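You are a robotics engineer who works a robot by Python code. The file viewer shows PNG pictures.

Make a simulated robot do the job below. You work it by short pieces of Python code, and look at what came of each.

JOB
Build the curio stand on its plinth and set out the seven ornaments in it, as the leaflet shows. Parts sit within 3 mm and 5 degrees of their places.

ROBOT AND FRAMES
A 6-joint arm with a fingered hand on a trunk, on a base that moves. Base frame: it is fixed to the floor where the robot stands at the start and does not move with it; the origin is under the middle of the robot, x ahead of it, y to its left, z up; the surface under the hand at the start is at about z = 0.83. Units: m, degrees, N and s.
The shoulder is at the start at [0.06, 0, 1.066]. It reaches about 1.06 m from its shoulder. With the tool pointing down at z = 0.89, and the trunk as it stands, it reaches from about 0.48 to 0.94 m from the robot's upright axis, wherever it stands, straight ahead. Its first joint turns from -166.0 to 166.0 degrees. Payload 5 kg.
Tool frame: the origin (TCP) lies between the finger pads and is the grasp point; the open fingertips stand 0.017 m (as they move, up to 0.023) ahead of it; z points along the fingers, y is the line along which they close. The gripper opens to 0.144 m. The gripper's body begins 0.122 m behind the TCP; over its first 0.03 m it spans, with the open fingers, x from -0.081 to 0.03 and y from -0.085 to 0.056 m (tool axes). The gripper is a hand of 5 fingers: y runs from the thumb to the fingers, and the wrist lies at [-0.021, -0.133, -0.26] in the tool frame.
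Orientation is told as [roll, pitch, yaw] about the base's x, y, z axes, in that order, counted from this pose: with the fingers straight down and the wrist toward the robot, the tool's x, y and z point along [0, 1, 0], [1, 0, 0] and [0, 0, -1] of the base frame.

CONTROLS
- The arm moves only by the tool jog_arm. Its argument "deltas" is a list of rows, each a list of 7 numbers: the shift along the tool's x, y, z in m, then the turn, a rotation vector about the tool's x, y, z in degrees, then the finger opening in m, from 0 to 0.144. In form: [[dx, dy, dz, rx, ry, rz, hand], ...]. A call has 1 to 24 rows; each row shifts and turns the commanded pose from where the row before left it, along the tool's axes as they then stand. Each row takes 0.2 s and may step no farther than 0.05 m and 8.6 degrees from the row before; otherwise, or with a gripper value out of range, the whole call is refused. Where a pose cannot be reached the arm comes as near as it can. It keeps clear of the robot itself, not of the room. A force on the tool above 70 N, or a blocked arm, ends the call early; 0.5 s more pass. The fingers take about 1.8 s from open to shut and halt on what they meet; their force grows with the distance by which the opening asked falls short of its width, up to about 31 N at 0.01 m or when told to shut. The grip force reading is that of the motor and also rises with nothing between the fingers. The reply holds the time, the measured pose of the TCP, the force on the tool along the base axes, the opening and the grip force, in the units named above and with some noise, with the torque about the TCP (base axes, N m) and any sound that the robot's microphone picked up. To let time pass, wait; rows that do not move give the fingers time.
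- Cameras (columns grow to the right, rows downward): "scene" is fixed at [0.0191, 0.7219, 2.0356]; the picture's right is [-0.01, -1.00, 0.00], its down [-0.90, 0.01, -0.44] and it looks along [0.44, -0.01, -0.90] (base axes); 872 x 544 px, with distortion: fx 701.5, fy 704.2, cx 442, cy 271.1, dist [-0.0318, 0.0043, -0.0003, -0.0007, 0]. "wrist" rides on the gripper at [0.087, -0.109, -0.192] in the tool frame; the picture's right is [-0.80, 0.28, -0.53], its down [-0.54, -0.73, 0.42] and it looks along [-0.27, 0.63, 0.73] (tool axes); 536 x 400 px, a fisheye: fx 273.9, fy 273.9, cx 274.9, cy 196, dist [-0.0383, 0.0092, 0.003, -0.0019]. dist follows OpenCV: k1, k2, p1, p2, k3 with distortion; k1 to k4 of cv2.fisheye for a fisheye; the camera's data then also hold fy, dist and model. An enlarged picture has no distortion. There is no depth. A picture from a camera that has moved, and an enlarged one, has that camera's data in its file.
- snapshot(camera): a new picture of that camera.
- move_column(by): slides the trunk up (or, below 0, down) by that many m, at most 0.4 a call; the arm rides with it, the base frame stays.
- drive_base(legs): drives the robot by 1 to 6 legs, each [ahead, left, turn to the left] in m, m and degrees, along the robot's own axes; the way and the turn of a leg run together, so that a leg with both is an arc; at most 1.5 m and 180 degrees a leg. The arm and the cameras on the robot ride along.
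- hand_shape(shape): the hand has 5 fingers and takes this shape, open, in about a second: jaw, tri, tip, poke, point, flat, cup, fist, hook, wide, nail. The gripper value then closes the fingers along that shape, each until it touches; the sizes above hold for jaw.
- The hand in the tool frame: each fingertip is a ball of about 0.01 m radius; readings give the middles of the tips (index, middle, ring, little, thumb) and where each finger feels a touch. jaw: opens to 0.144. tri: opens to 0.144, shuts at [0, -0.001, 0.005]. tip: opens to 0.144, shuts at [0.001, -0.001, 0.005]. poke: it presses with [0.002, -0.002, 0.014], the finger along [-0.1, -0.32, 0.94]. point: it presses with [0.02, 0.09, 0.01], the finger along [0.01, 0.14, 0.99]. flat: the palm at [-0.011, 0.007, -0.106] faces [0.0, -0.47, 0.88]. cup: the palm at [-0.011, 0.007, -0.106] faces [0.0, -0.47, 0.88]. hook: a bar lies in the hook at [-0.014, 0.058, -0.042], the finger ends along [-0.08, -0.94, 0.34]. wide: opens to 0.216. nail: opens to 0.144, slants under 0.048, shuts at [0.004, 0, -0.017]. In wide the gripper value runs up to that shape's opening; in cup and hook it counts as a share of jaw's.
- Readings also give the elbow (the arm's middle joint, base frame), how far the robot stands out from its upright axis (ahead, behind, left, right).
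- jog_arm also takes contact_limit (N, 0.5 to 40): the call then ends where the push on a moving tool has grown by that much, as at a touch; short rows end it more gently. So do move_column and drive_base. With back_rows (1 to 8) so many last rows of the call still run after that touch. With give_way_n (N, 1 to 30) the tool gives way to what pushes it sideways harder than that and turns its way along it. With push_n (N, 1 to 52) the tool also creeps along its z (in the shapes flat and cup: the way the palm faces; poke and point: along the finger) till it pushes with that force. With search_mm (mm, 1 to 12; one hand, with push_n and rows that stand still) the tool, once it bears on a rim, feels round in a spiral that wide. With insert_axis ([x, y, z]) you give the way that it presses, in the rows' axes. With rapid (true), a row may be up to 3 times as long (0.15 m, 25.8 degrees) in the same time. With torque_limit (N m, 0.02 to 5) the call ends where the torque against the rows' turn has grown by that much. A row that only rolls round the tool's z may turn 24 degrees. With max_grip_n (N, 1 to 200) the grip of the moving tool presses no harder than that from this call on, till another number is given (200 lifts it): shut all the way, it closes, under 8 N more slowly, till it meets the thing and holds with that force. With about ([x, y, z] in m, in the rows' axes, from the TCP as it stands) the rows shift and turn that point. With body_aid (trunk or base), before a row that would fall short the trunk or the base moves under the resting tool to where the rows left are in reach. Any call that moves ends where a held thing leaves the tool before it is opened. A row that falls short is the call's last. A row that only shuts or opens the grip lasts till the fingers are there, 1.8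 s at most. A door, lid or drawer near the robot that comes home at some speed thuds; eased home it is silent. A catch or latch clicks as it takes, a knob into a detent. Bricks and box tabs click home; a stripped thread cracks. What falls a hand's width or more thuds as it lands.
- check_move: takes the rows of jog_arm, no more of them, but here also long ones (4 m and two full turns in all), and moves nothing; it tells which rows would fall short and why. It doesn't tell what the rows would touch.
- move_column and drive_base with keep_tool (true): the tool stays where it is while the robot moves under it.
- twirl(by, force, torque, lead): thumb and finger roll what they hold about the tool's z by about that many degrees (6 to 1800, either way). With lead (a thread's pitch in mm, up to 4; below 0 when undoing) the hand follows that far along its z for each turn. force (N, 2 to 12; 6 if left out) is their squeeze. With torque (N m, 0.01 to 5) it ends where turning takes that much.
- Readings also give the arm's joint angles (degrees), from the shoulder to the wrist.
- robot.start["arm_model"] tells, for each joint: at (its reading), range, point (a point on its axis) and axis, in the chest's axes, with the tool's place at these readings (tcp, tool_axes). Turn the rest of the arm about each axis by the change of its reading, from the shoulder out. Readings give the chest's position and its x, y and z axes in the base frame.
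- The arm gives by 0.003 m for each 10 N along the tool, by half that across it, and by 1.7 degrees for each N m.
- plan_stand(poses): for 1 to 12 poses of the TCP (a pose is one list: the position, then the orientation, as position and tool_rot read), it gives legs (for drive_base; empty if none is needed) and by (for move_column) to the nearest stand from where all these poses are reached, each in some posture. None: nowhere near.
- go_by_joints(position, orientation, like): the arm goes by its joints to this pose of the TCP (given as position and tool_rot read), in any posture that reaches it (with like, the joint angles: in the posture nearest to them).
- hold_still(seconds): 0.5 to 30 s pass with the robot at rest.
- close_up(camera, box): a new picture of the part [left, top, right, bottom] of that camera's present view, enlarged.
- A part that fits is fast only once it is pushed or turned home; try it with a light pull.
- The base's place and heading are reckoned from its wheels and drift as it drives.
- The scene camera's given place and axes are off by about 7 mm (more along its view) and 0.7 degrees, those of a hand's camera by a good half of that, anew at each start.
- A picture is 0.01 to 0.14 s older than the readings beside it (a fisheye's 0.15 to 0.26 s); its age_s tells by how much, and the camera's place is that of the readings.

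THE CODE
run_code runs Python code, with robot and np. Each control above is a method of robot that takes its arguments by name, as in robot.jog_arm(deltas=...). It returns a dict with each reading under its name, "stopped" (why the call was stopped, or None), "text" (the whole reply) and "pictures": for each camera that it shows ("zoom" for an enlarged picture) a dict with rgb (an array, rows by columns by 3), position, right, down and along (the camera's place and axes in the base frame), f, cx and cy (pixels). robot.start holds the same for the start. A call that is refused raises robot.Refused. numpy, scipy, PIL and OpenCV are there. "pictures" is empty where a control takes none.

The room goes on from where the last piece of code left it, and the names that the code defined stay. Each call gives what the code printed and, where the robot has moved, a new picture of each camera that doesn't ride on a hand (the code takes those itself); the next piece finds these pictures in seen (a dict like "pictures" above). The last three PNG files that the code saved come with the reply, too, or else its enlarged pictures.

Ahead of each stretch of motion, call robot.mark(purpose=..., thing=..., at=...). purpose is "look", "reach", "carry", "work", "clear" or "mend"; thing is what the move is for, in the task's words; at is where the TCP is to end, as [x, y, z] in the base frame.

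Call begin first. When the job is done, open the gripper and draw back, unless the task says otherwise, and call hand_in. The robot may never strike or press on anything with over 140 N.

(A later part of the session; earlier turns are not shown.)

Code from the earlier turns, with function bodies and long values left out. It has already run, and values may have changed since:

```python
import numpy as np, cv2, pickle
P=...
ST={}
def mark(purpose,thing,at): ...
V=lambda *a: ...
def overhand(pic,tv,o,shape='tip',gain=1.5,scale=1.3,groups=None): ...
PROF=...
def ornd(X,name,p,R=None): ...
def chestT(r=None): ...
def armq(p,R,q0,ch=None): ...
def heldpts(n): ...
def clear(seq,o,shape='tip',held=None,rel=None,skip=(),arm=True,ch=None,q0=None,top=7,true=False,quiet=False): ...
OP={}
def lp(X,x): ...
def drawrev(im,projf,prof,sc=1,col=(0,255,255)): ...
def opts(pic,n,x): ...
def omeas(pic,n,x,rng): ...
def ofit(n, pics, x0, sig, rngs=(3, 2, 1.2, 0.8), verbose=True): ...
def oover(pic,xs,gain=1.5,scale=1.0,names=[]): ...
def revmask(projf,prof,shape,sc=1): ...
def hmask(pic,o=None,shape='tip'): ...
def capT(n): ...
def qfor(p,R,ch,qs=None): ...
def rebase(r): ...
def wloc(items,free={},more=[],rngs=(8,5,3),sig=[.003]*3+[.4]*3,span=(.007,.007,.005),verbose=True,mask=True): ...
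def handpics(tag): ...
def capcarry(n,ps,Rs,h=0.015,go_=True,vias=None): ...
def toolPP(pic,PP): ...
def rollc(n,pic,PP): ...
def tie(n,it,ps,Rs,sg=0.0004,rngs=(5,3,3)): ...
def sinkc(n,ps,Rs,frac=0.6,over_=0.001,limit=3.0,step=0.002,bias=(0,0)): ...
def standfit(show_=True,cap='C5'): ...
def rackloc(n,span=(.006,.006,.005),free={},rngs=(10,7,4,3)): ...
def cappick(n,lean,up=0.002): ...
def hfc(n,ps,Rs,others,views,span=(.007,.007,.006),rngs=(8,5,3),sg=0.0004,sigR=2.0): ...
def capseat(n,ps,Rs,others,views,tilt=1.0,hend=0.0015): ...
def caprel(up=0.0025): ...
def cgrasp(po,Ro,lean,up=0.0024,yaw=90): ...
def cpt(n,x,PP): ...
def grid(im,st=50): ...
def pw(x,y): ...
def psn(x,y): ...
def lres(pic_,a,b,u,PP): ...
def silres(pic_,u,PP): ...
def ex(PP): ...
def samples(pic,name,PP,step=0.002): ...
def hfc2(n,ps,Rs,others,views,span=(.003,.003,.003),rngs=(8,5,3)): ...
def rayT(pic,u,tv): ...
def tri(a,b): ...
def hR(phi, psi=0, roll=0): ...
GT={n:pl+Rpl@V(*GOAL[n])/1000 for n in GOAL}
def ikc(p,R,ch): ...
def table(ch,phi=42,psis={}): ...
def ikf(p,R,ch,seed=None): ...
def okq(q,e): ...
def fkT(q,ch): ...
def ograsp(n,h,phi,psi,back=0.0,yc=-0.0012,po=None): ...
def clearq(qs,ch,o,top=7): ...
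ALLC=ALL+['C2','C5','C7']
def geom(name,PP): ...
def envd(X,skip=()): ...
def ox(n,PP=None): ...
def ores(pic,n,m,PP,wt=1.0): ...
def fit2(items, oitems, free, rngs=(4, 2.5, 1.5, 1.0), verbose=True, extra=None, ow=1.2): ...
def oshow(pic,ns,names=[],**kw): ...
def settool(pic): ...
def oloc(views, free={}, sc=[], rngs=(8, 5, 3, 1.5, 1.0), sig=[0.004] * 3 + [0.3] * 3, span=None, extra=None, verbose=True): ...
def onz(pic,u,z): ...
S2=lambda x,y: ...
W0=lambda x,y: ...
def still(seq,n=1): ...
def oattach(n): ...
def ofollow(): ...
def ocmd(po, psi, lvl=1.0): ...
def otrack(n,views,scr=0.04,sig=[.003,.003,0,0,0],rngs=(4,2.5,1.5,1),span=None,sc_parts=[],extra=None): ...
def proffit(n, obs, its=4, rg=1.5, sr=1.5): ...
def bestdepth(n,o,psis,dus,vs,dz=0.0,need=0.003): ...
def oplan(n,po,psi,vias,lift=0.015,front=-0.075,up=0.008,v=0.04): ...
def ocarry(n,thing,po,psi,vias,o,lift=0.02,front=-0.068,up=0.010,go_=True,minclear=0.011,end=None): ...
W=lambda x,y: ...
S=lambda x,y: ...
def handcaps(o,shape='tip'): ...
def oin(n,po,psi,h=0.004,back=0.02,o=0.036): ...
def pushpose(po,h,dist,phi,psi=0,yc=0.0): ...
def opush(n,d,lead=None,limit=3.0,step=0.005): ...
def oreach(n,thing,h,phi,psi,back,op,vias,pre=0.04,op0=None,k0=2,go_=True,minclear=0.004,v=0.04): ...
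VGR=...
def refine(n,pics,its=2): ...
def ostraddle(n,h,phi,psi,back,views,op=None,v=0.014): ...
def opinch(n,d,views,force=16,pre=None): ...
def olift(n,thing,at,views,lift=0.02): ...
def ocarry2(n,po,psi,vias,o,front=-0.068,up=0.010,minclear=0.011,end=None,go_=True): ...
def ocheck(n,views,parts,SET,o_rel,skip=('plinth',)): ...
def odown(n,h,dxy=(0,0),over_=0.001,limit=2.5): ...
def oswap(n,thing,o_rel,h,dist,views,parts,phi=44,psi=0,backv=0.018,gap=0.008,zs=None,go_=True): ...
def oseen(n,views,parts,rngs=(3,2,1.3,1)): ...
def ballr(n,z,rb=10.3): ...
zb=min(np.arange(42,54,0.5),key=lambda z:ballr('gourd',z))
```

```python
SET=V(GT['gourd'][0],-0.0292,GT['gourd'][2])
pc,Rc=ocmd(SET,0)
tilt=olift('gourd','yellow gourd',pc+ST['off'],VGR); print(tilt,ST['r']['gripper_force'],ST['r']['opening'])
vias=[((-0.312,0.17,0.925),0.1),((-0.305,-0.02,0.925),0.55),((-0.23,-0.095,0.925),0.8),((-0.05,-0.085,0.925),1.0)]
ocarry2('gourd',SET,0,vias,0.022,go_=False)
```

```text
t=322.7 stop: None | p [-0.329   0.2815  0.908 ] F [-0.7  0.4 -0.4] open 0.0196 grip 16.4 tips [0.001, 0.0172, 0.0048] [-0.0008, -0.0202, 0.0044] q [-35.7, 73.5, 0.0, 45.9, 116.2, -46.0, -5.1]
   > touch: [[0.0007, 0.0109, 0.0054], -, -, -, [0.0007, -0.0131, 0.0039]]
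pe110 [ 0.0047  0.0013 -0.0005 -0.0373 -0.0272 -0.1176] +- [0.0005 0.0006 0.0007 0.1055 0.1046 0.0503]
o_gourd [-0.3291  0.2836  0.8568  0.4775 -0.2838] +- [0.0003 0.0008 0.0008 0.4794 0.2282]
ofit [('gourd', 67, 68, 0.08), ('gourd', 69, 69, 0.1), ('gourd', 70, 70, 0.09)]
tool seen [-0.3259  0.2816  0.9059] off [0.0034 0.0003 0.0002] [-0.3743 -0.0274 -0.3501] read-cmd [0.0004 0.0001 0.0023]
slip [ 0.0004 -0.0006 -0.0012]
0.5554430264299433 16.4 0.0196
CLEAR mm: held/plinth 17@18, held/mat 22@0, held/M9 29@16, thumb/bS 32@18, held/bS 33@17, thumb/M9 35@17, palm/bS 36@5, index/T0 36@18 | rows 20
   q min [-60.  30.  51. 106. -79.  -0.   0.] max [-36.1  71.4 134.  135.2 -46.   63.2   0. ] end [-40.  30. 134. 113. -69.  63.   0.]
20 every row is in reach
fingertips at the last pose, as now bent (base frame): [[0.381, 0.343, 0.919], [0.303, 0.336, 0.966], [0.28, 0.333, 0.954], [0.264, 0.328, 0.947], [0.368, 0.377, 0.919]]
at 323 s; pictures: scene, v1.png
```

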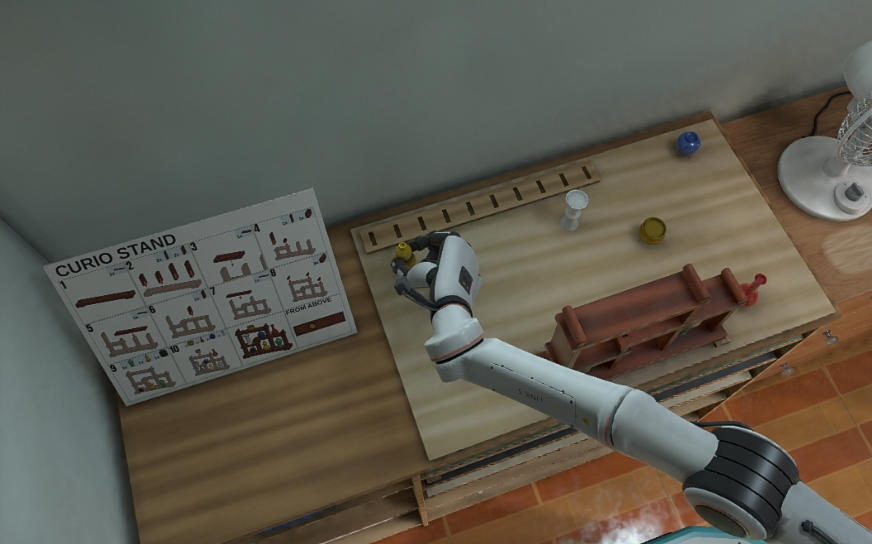

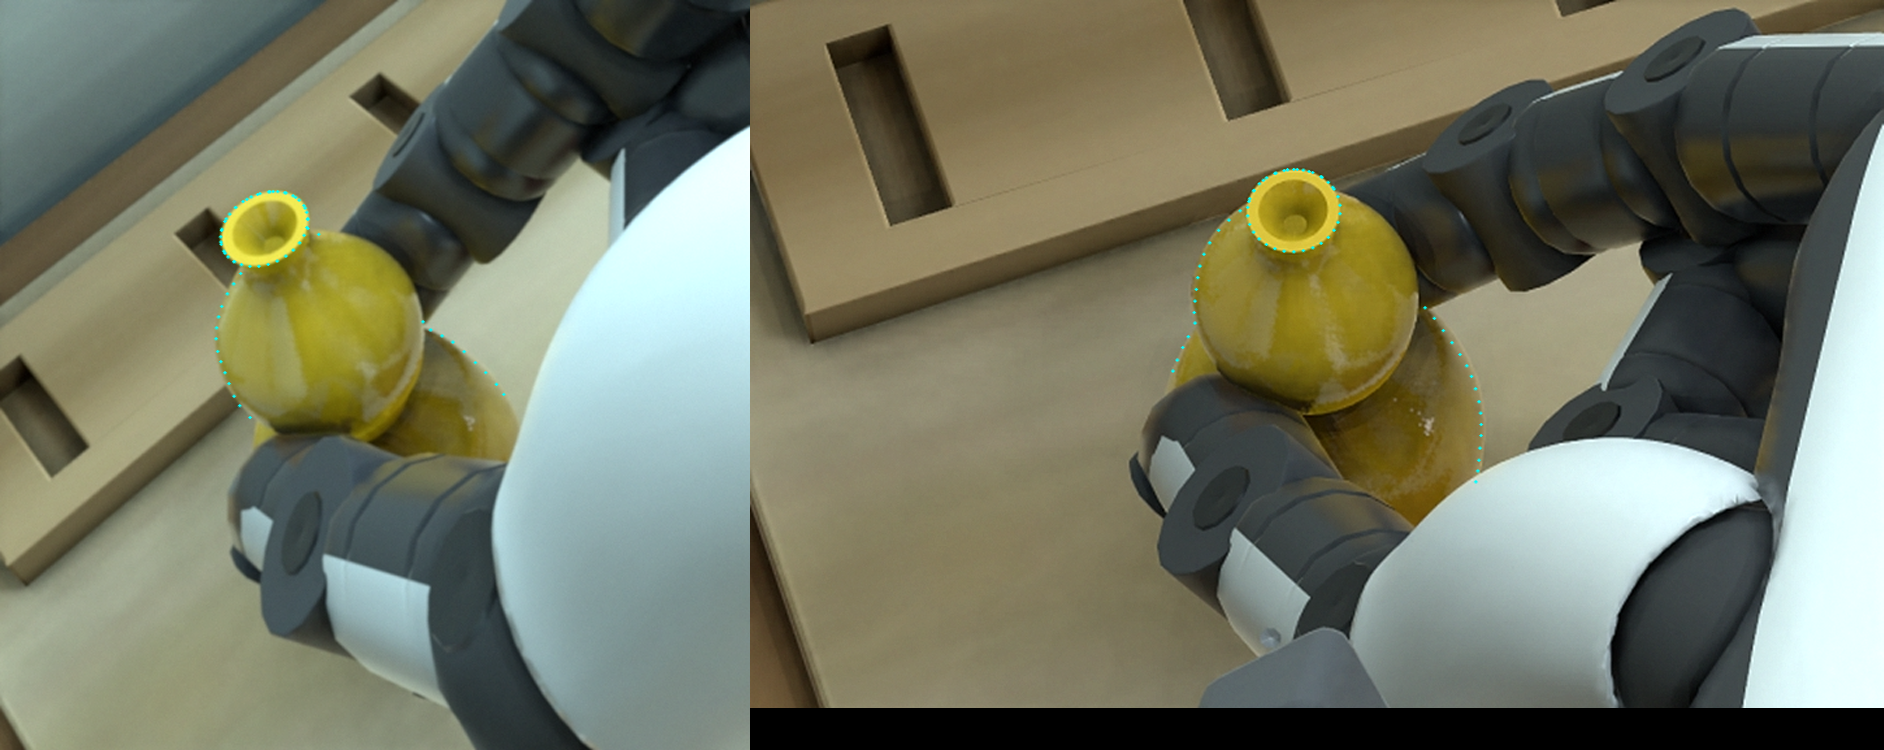

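```python
r=ocarry2('gourd',SET,0,vias,0.022)
MP=['plinth','M9','T0','bM']
VS3=[(V(-0.04,-0.02,0.99),0.06,ALLC,[]),(V(0.05,-0.02,0.94),0.07,ALLC,[])]
rel=ST['rel']
it,s1=otrack('gourd',VS3,sig=[.0015,.0015,.001,1,1],span=(.006,.006,.005),sc_parts=MP,scr=0.06)
seen_=ox('gourd').copy(); ST['rel']=rel; ofollow(); print(seen_,ox('gourd'))
```

```text
CLEAR mm: held/plinth 17@18, held/mat 22@0, held/M9 29@16, thumb/bS 32@18, held/bS 33@17, thumb/M9 35@17, palm/bS 36@5, index/T0 36@18 | rows 20
   q min [-60.  30.  51. 106. -79.  -0.   0.] max [-36.1  71.4 134.  135.2 -46.   63.2   0. ] end [-40.  30. 134. 113. -69.  63.   0.]
t=327.8 stop: None | p [-0.0003 -0.0717  0.9214] F [ 0.3 -0.4 -1.1] open 0.0192 grip 15.9 tips [0.001, 0.0172, 0.0048] [-0.0008, -0.0202, 0.0044] q [-40.6, 29.1, 0.0, 133.8, 114.0, -68.6, 62.3]
   > touch: [[0.0005, 0.0108, 0.0054], -, -, -, [0.0003, -0.0129, 0.0043]]
coarse pe111 [ 0.002 -0.003  0.   ]
pe111 [ 0.0081 -0.0041 -0.0014 -0.1549 -0.1519 -0.0896] +- [0.0002 0.0003 0.0002 0.0654 0.0401 0.053 ]
o_gourd [ 0.0011 -0.0709  0.8712  0.2683  0.0959] +- [0.0005 0.0004 0.0005 0.281  0.3274]
ofit [('gourd', 69, 69, 0.09), ('gourd', 81, 81, 0.14)]
tool seen [ 0.0038 -0.0738  0.9191] off [ 0.0056 -0.0022 -0.0007] [-0.1285  0.022  -0.3043] read-cmd [ 0.0016 -0.0001  0.0017]
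[ 0.0011 -0.0709  0.8712  0.2683  0.0959] [ 0.0018 -0.0703  0.8699  0.246   0.0489]
at 328 s; pictures: scene, v1.png
```

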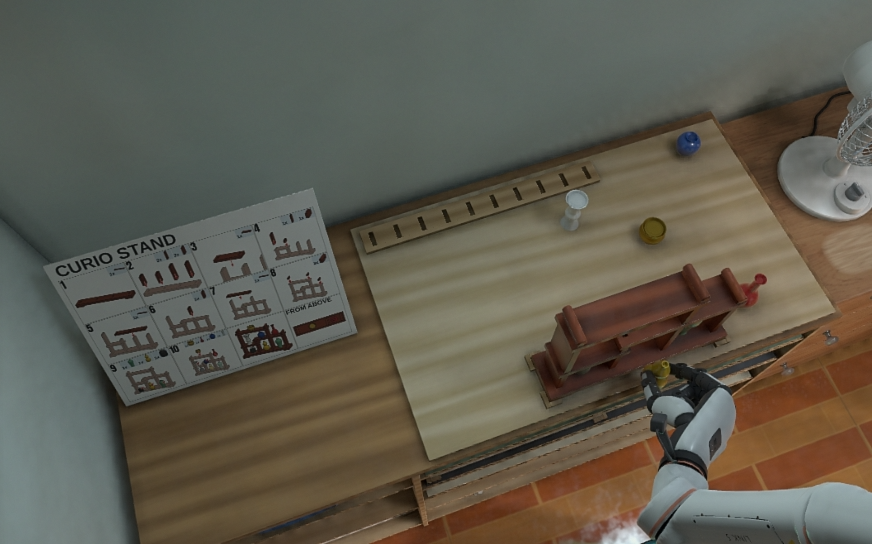

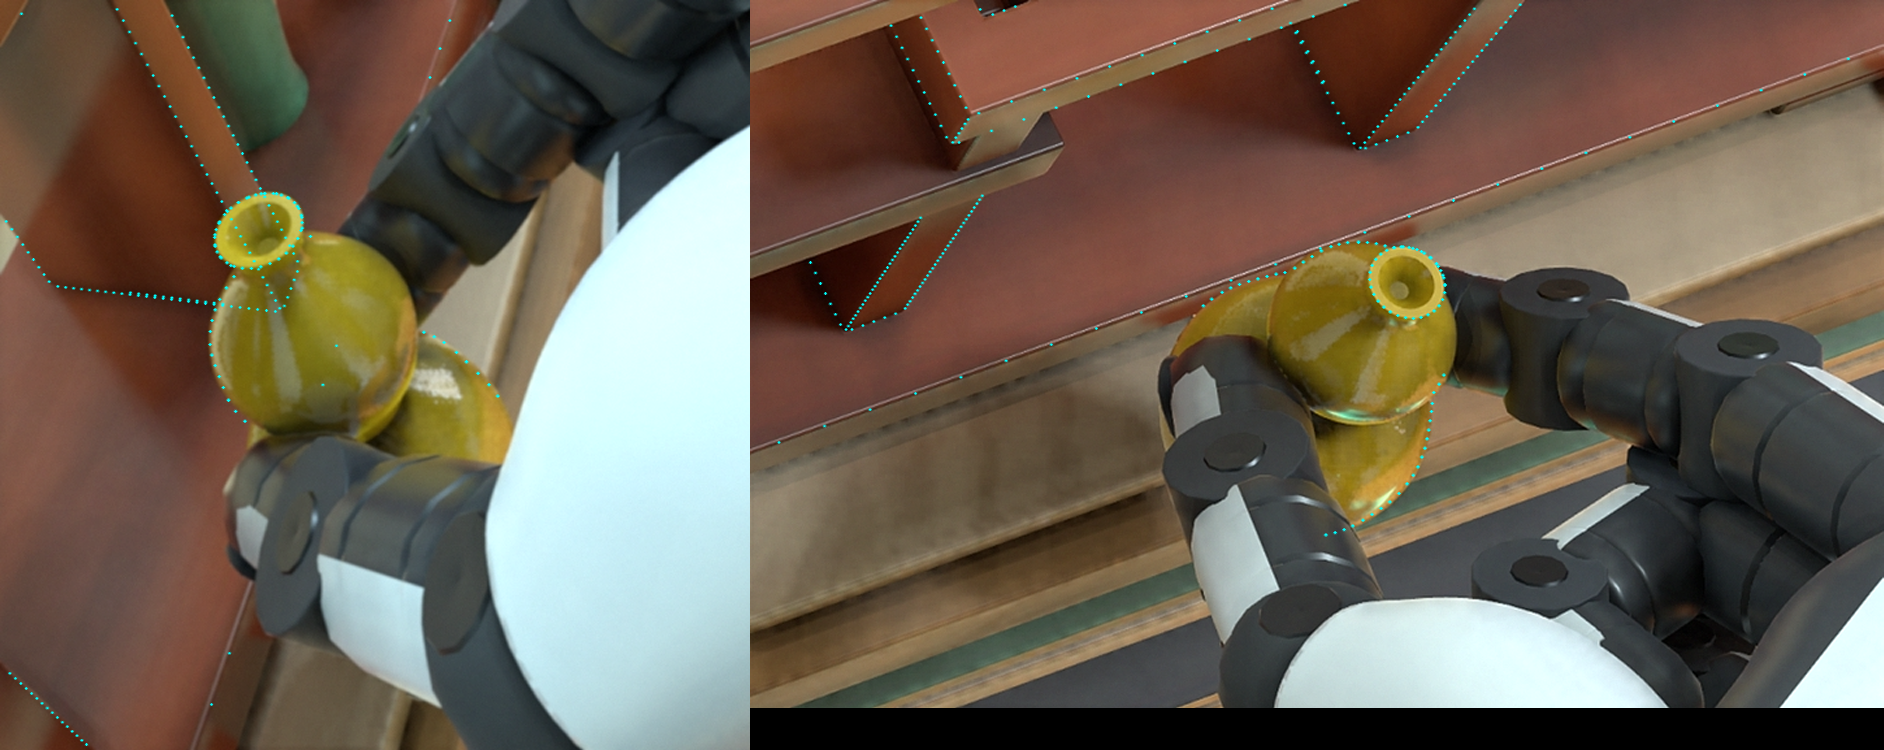

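```python
P['o_gourd']=0.5*(seen_+ox('gourd')); oattach('gourd')
r=oin('gourd',SET,0,o=0.022); ofollow()
seen_=ocheck('gourd',VS3,MP,SET,0.030)
```

```text
CLEAR mm: held/plinth 4@6, thumb/bS 5@6, index/T0 5@6, thumb/M9 7@6, thumb/S3 16@6, held/bM 19@4, held/bS 22@6 | rows 8
   q min [-40.  30. 128. 111. -69.  59.   0.] max [-36.7  32.8 133.8 113.2 -67.5  63.    0. ] end [-37.  33. 128. 111. -68.  59.   0.]
t=330.1 stop: None | p [-0.0041 -0.0283  0.9157] F [-0.1  0.8 -0.9] open 0.0193 grip 15.8 tips [0.0025, 0.0177, 0.0054] [0.0007, -0.0199, 0.0039] q [-36.8, 32.5, 0.0, 127.8, 111.8, -67.3, 58.5]
   > touch: [[0.0014, 0.0115, 0.0042], -, -, -, [0.0013, -0.0124, 0.0037]]
coarse pe112 [0.    0.001 0.001]
pe112 [ 0.008  -0.0035 -0.001  -0.106  -0.1526 -0.0684] +- [0.0002 0.0002 0.0003 0.0631 0.0584 0.0538]
o_gourd [ 0.     -0.0281  0.8659  0.074   0.3403] +- [0.0005 0.0004 0.0005 0.315  0.3458]
ofit [('gourd', 67, 69, 0.09), ('gourd', 53, 53, 0.21)]
tool seen [ 0.0016 -0.0311  0.914 ] off [ 0.0053 -0.0012  0.    ] [-0.0094  0.0878 -0.1161] read-cmd [-0.0003  0.0016  0.0017]
OFF seen [0.0004 0.0011 0.0051] [0.074  0.3403] by hand [-0.0004  0.0012  0.0047]
CLEAR mm: index/T0 2@0, thumb/bS 3@0, thumb/M9 3@0, thumb/S3 14@0, index/bM 30@0, thumb/bM 32@0, middle/T0 37@0 | rows 1
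at 330 s; pictures: scene, v1.png
```

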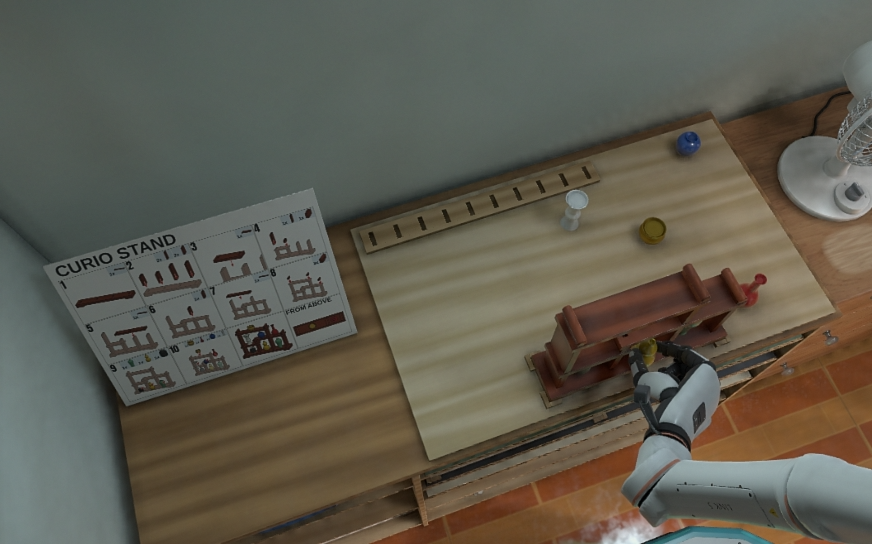

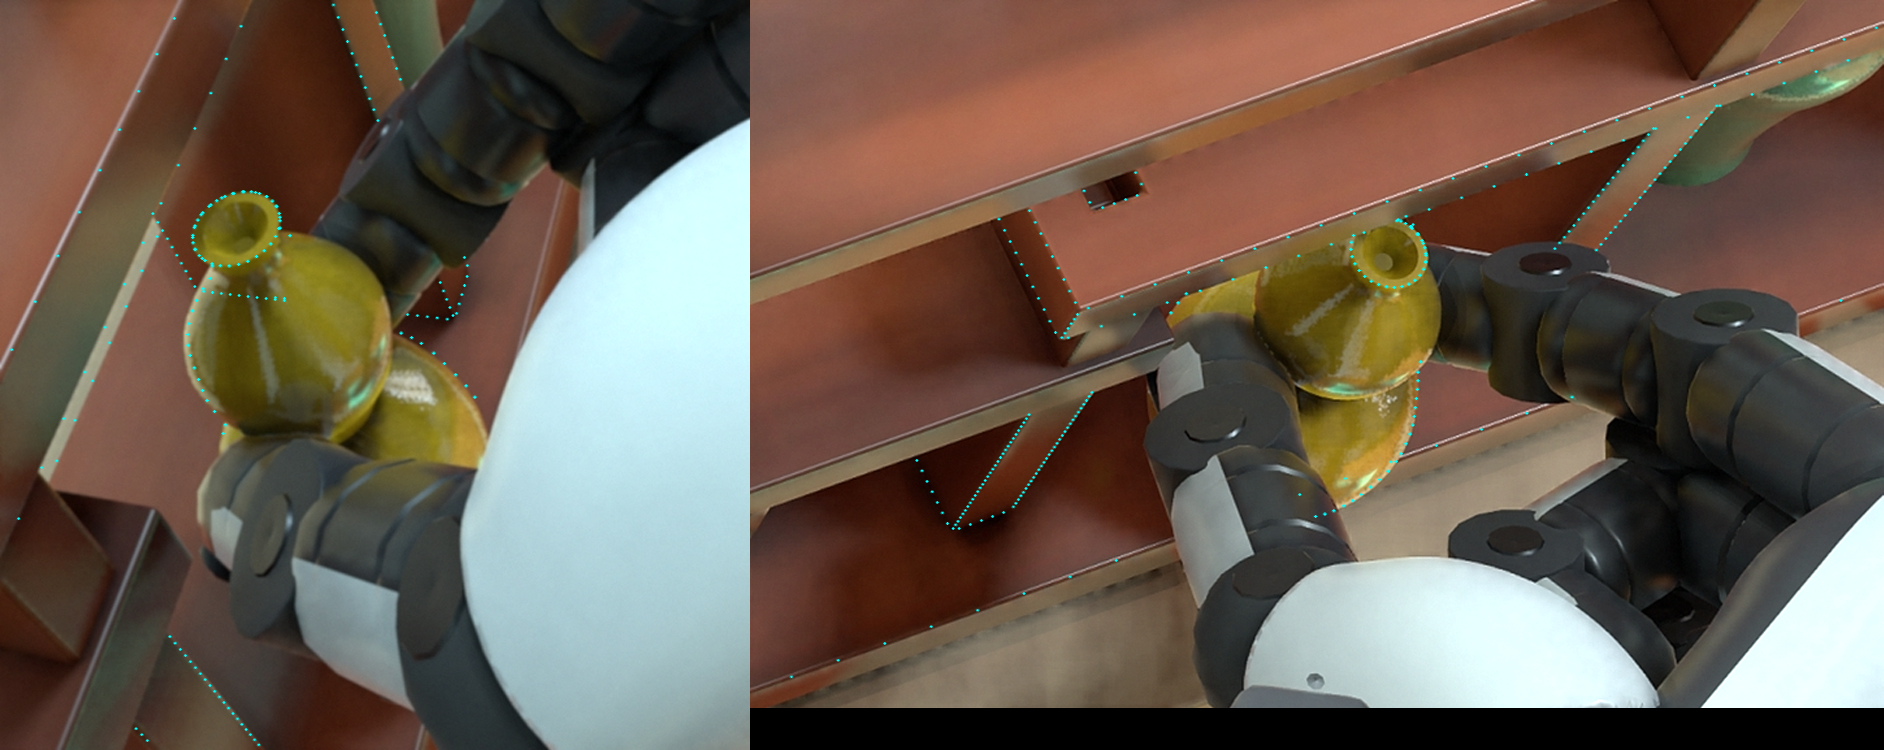

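```python
r=odown('gourd',0.0049,dxy=(0,-0.0017),over_=0.0008)
print(r['mean force'],ox('gourd')[:3]-SET)
Pk=ox('gourd').copy()
oswap('gourd','yellow gourd',0.030,0.021,0.030,VS3,MP,phi=42,backv=0.022,gap=0.007,go_=False)
```

```text
t=331.7 stop: stopped in row 5: the force on the tool changed by as much as was asked; the commanded pose now lies on the row's line, as far along as the tool got | p [-0.0025 -0.0304  0.9124] F [0.2 0.2 0.7] open 0.0193 grip 16.0 tips [0.0025, 0.0177, 0.0054] [0.0007, -0.0199, 0.0039] q [-36.9, 33.1, 0.0, 127.8, 111.5, -67.4, 59.2]
   > touch: [[0.0012, 0.0115, 0.005], -, -, -, [0.0018, -0.0118, 0.0034]]
   > stopped in row 5: the force on the tool changed by as much as was asked; the commanded pose now lies on the row's line, as far along as the tool got
Traceback (most recent call last):
  File "code191", line 2, in <module>
    print(r['mean force'],ox('gourd')[:3]-SET)
          ~^^^^^^^^^^^^^^
KeyError: 'mean force'
at 332 s; pictures: scene
```

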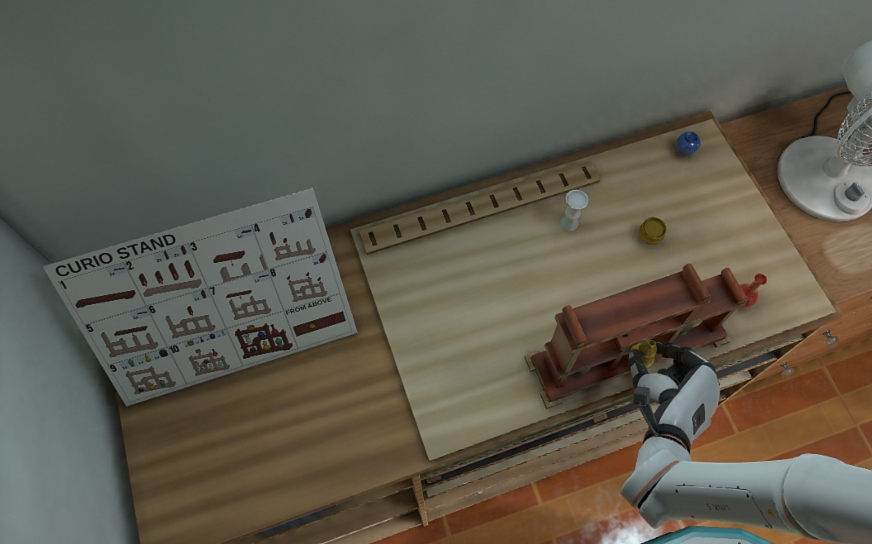

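```python
seen_=ocheck('gourd',VS3,MP,SET,0.030)
P['o_gourd']=0.5*(seen_+ox('gourd'))
oswap('gourd','yellow gourd',0.030,0.021,0.030,VS3,MP,phi=42,backv=0.022,gap=0.007,go_=False)
```

```text
coarse pe113 [-0.001 -0.001  0.   ]
pe113 [ 0.0074 -0.0033 -0.0016  0.0156 -0.0834 -0.0546] +- [0.0002 0.0002 0.0003 0.0601 0.0549 0.0532]
o_gourd [-0.0004 -0.0291  0.8619  0.293   0.9305] +- [0.0004 0.0003 0.0004 0.2337 0.2992]
ofit [('gourd', 70, 70, 0.11), ('gourd', 72, 73, 0.11)]
tool seen [ 0.0019 -0.0325  0.9097] off [ 0.0049 -0.0015 -0.0009] [ 0.0675  0.0502 -0.1863] read-cmd [0.0005 0.0005 0.0018]
OFF seen [-0.      0.0001  0.0011] [0.293  0.9305] by hand [ 0.     -0.0002  0.0003]
CLEAR mm: index/T0 3@0, thumb/M9 5@0, thumb/bS 7@0, thumb/S3 18@0, index/bM 34@0, thumb/bM 36@0, middle/T0 38@0 | rows 1
CLEAR mm: thumb/gourd 0@0, index/T0 3@0, index/gourd 4@2, thumb/M9 5@0, thumb/bS 7@0 | rows 10
   q min [-40.  33. 128. 111. -68.  60.   0.] max [-36.7  35.1 131.  112.8 -67.5  63.6   0. ] end [-40.  35. 131. 113. -68.  64.   0.]
CLEAR mm: index/gourd 7@0, thumb/gourd 8@0, thumb/plinth 22@0, index/plinth 22@0, thumb/mat 34@0 | rows 4
   q min [-40.  35. 131. 113. -68.  64.   0.] max [-40.2  35.1 131.  112.8 -67.7  63.6   0. ] end [-40.  35. 131. 113. -68.  64.   0.]
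at 332 s; pictures: v1.png
```

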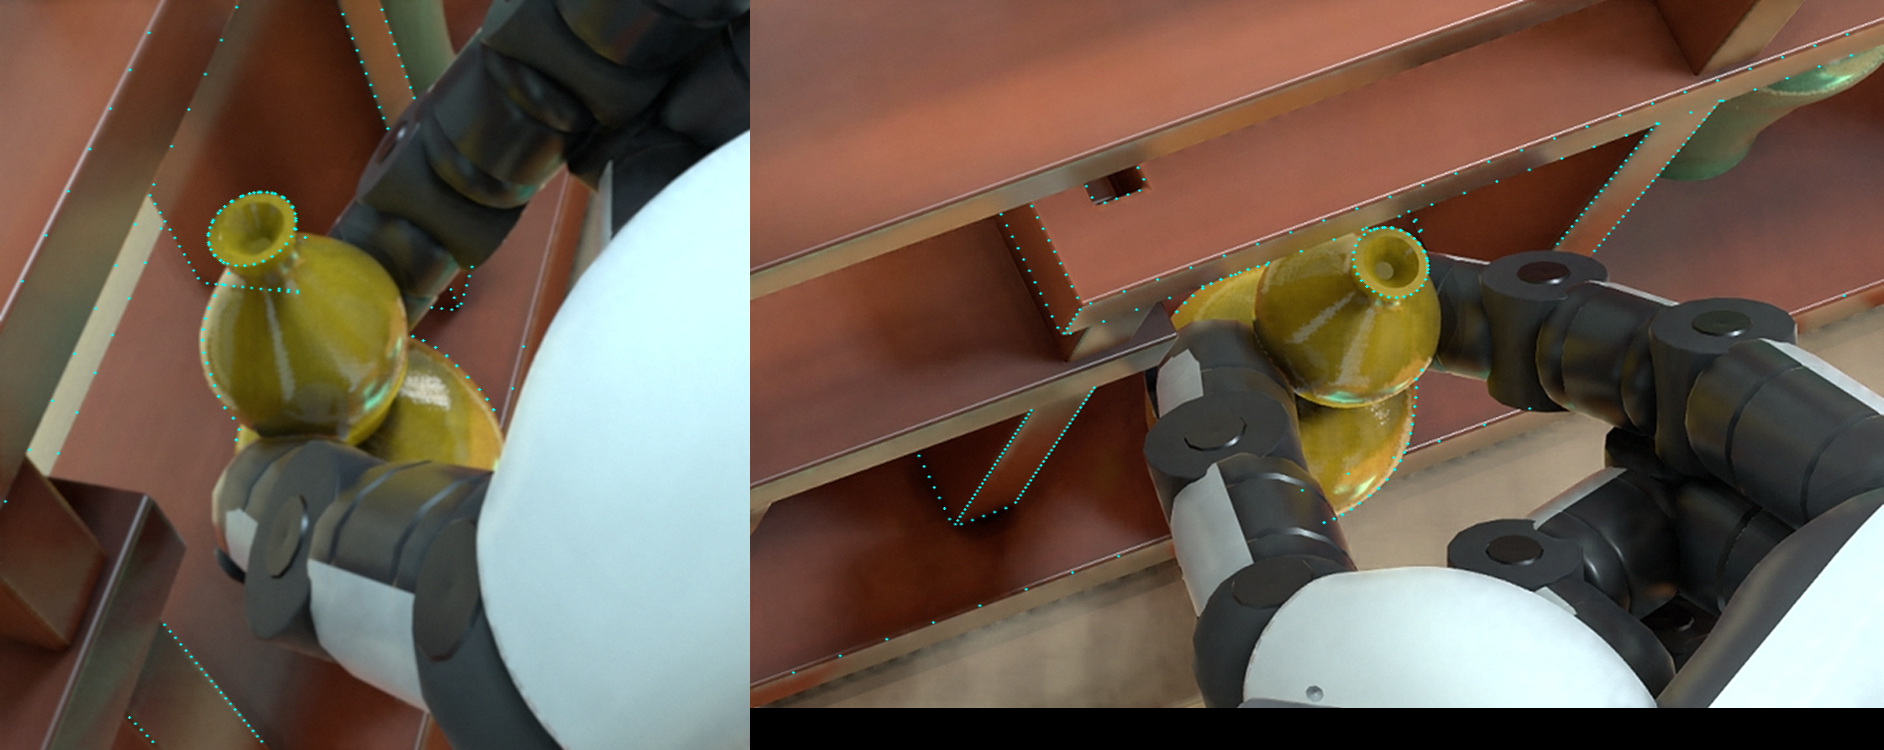

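```python
tp=oswap('gourd','yellow gourd',0.030,0.021,0.030,VS3,MP,phi=42,backv=0.022,gap=0.007)
```

```text
CLEAR mm: thumb/gourd 0@0, index/T0 3@0, index/gourd 4@2, thumb/M9 5@0, thumb/bS 7@0 | rows 10
   q min [-40.  33. 128. 111. -68.  60.   0.] max [-36.7  35.1 131.  112.8 -67.5  63.6   0. ] end [-40.  35. 131. 113. -68.  64.   0.]
CLEAR mm: index/gourd 7@0, thumb/gourd 8@0, thumb/plinth 22@0, index/plinth 22@0, thumb/mat 34@0 | rows 4
   q min [-40.  35. 131. 113. -68.  64.   0.] max [-40.2  35.1 131.  112.8 -67.7  63.6   0. ] end [-40.  35. 131. 113. -68.  64.   0.]
t=335.6 stop: None | p [-0.0054 -0.0666  0.8882] F [ 0.1 -0.3  0.9] open 0.0113 grip 0.2 tips [0.0017, 0.0095, 0.0038] [-0.0003, -0.0118, 0.0031] q [-40.4, 34.8, 0.0, 130.7, 113.3, -67.8, 63.1]
   > mean force: [0.18, -0.28, -0.06]
coarse pe114 [-0.001 -0.001  0.001]
pe114 [ 0.0063 -0.0044 -0.0006 -0.1389  0.0298 -0.0773] +- [0.0002 0.0003 0.0002 0.0626 0.0453 0.0568]
o_gourd [-0.0002 -0.0288  0.8608  0.      0.    ] +- [0.0001 0.0001 0.     0.     0.    ]
ofit [('gourd', 120, 120, 0.17), ('gourd', 116, 116, 0.16)]
tool seen [-0.0005 -0.0701  0.8855] off [ 0.0048 -0.0017 -0.0006] [ 0.0838 -0.0435 -0.1419] read-cmd [-0.0002  0.0018  0.0021]
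OFF [ 0.0002 -0.0297  0.    ] tips [[ 0.0092 -0.0374  0.0234]
 [-0.0121 -0.0392  0.0224]]
at 336 s; pictures: scene, v1.png
```

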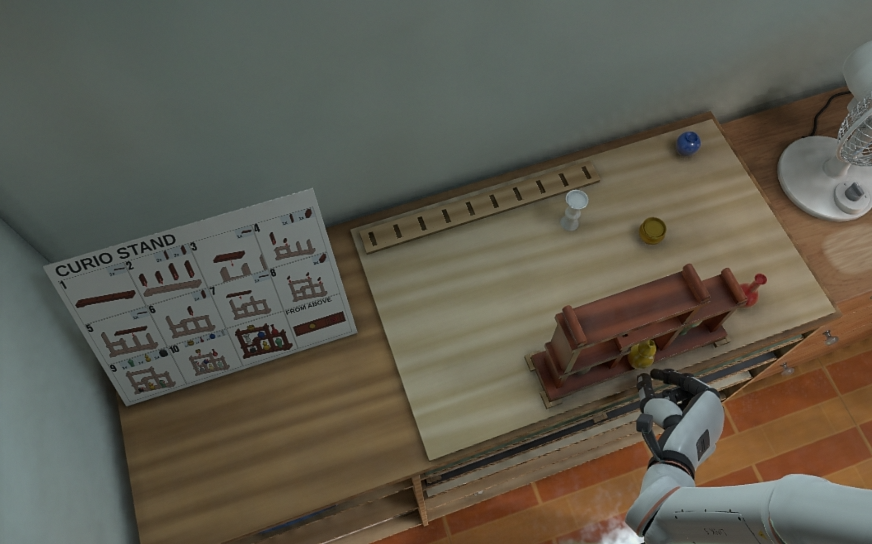

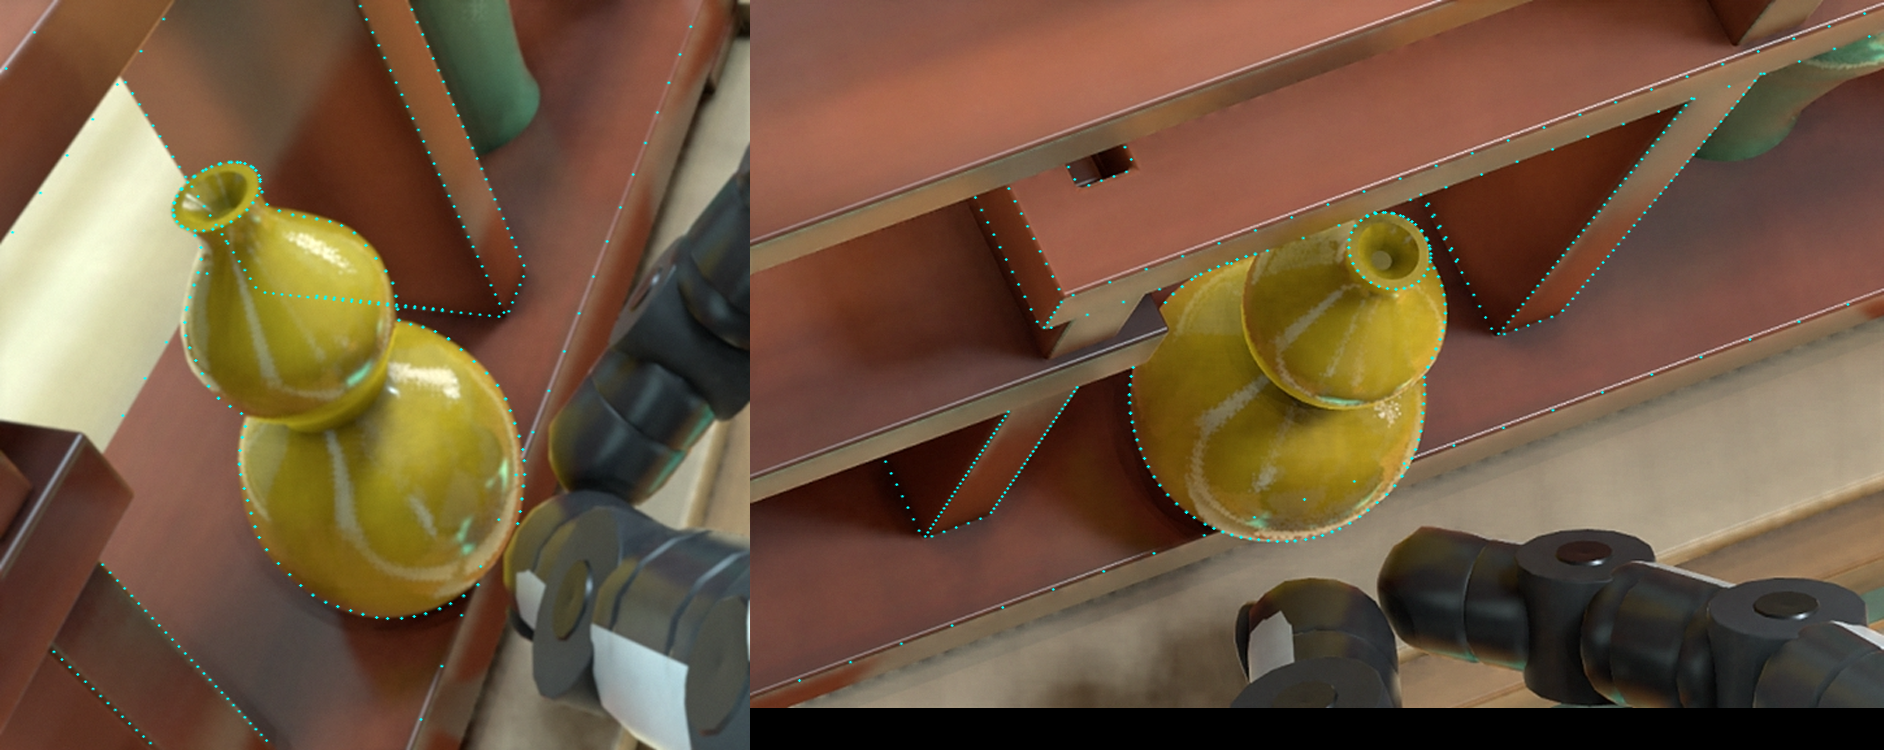

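```python
mark('work','yellow gourd',V(-0.0004,-0.031,0.882))
r=opush('gourd',(0,0.029,0),lead=(0.0002,0.005,-0.0035))
P['o_gourd'][1]=-0.005; OP['gourd']=ox('gourd')[:3].copy()
tp=oseen('gourd',VS3,MP)
```

```text
CLEAR mm: thumb/plinth 6@5, index/plinth 8@5, thumb/M9 11@6, index/T0 13@6, thumb/bS 29@6, thumb/mat 30@0, index/mat 32@0 | rows 8
   q min [-40.  36. 126. 111. -68.  60.   0.] max [-37.1  37.3 130.2 112.3 -66.9  63.5   0. ] end [-37.  37. 126. 111. -67.  60.   0.]
t=337.6 stop: None | p [-0.0047 -0.0352  0.8836] F [ 0.6 -0.3  0.1] open 0.009 grip 0.1 tips [0.0011, 0.0152, 0.006] [0.0001, -0.016, 0.0044] q [-37.4, 37.1, 0.0, 126.1, 111.6, -67.0, 60.0]
coarse pe115 [-0.001 -0.001  0.   ]
pe115 [ 0.0057 -0.0043 -0.0009 -0.1223 -0.0702 -0.1193] +- [0.0002 0.0002 0.0002 0.0576 0.0406 0.0498]
o_gourd [-0.0025 -0.0059  0.8608  0.      0.    ] +- [0.0002 0.0002 0.     0.     0.    ]
ofit [('gourd', 72, 73, 0.24), ('gourd', 18, 18, 0.11)]
tool seen [-0.0008 -0.0369  0.881 ] off [ 0.0043 -0.0024 -0.0016] [ 0.1185 -0.0953 -0.2008] read-cmd [ 0.0003 -0.0007  0.001 ]
OFF [-0.0021 -0.0068  0.    ] tips [[ 0.0169 -0.0258  0.017 ]
 [-0.0143 -0.0276  0.0173]]
at 338 s; pictures: scene, v1.png
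```

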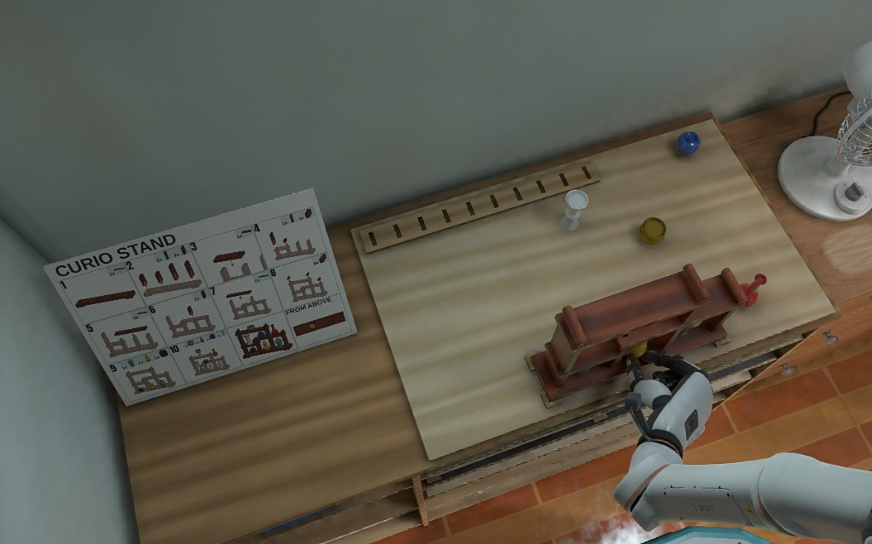

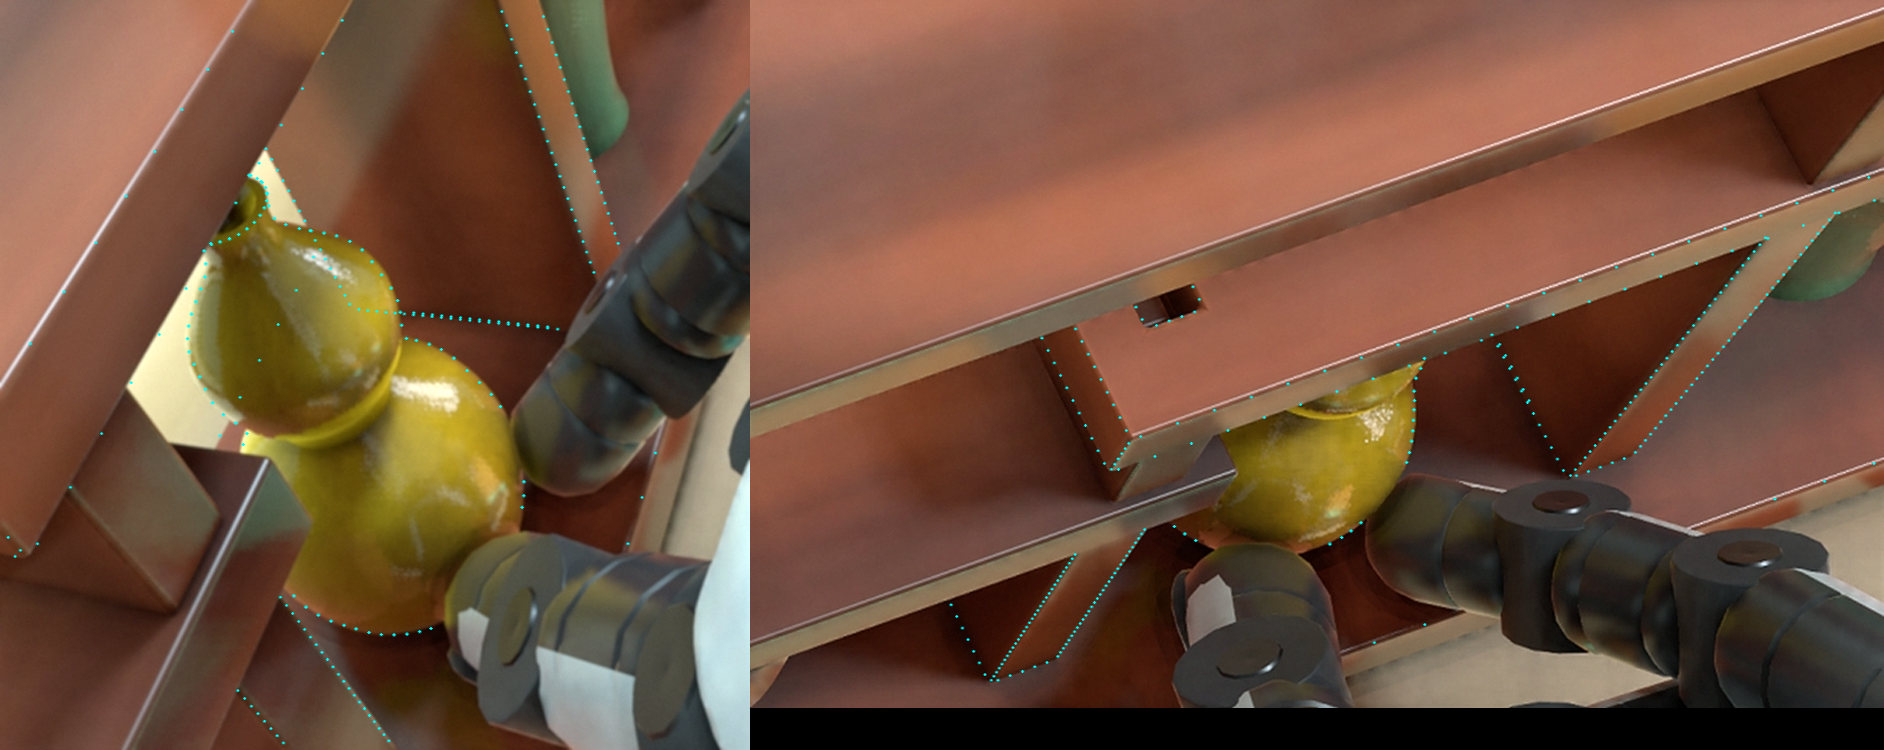

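```python
r=opush('gourd',(0.0022,0.0067,0.0003),step=0.0025)
P['o_gourd'][:2]+=V(0.002,0.0067); OP['gourd']=ox('gourd')[:3].copy()
tp=oseen('gourd',VS3,MP)
```

```text
CLEAR mm: thumb/plinth 5@0, index/plinth 7@0, index/T0 7@2, thumb/M9 8@2, thumb/bS 25@2, thumb/mat 30@0, index/mat 31@0 | rows 4
   q min [-37.  38. 126. 111. -67.  60.   0.] max [-36.4  37.7 126.1 110.9 -66.7  60.4   0. ] end [-36.  38. 126. 111. -67.  60.   0.]
t=338.8 stop: None | p [-0.0039 -0.0296  0.885 ] F [ 0.5  0.3 -1. ] open 0.009 grip 0.2 tips [0.0011, 0.0152, 0.006] [0.0001, -0.016, 0.0044] q [-36.6, 37.3, 0.0, 125.6, 111.0, -66.7, 59.4]
coarse pe116 [ 0.    -0.001  0.002]
pe116 [ 0.0066 -0.0037 -0.0017  0.0356 -0.0972 -0.1585] +- [0.0001 0.0002 0.0002 0.0601 0.0426 0.0497]
o_gourd [-0.0009  0.0005  0.8608  0.      0.    ] +- [0.0002 0.0003 0.     0.     0.    ]
ofit [('gourd', 45, 45, 0.28), ('gourd', 12, 12, 0.16)]
tool seen [ 0.002  -0.0306  0.882 ] off [ 0.0048 -0.0028 -0.0009] [ 0.1556 -0.1116 -0.178 ] read-cmd [-0.001  -0.0019  0.0021]
OFF [-0.0006 -0.0004  0.    ] tips [[ 0.0181 -0.0258  0.0181]
 [-0.0131 -0.0277  0.0183]]
at 339 s; pictures: scene, v1.png
```

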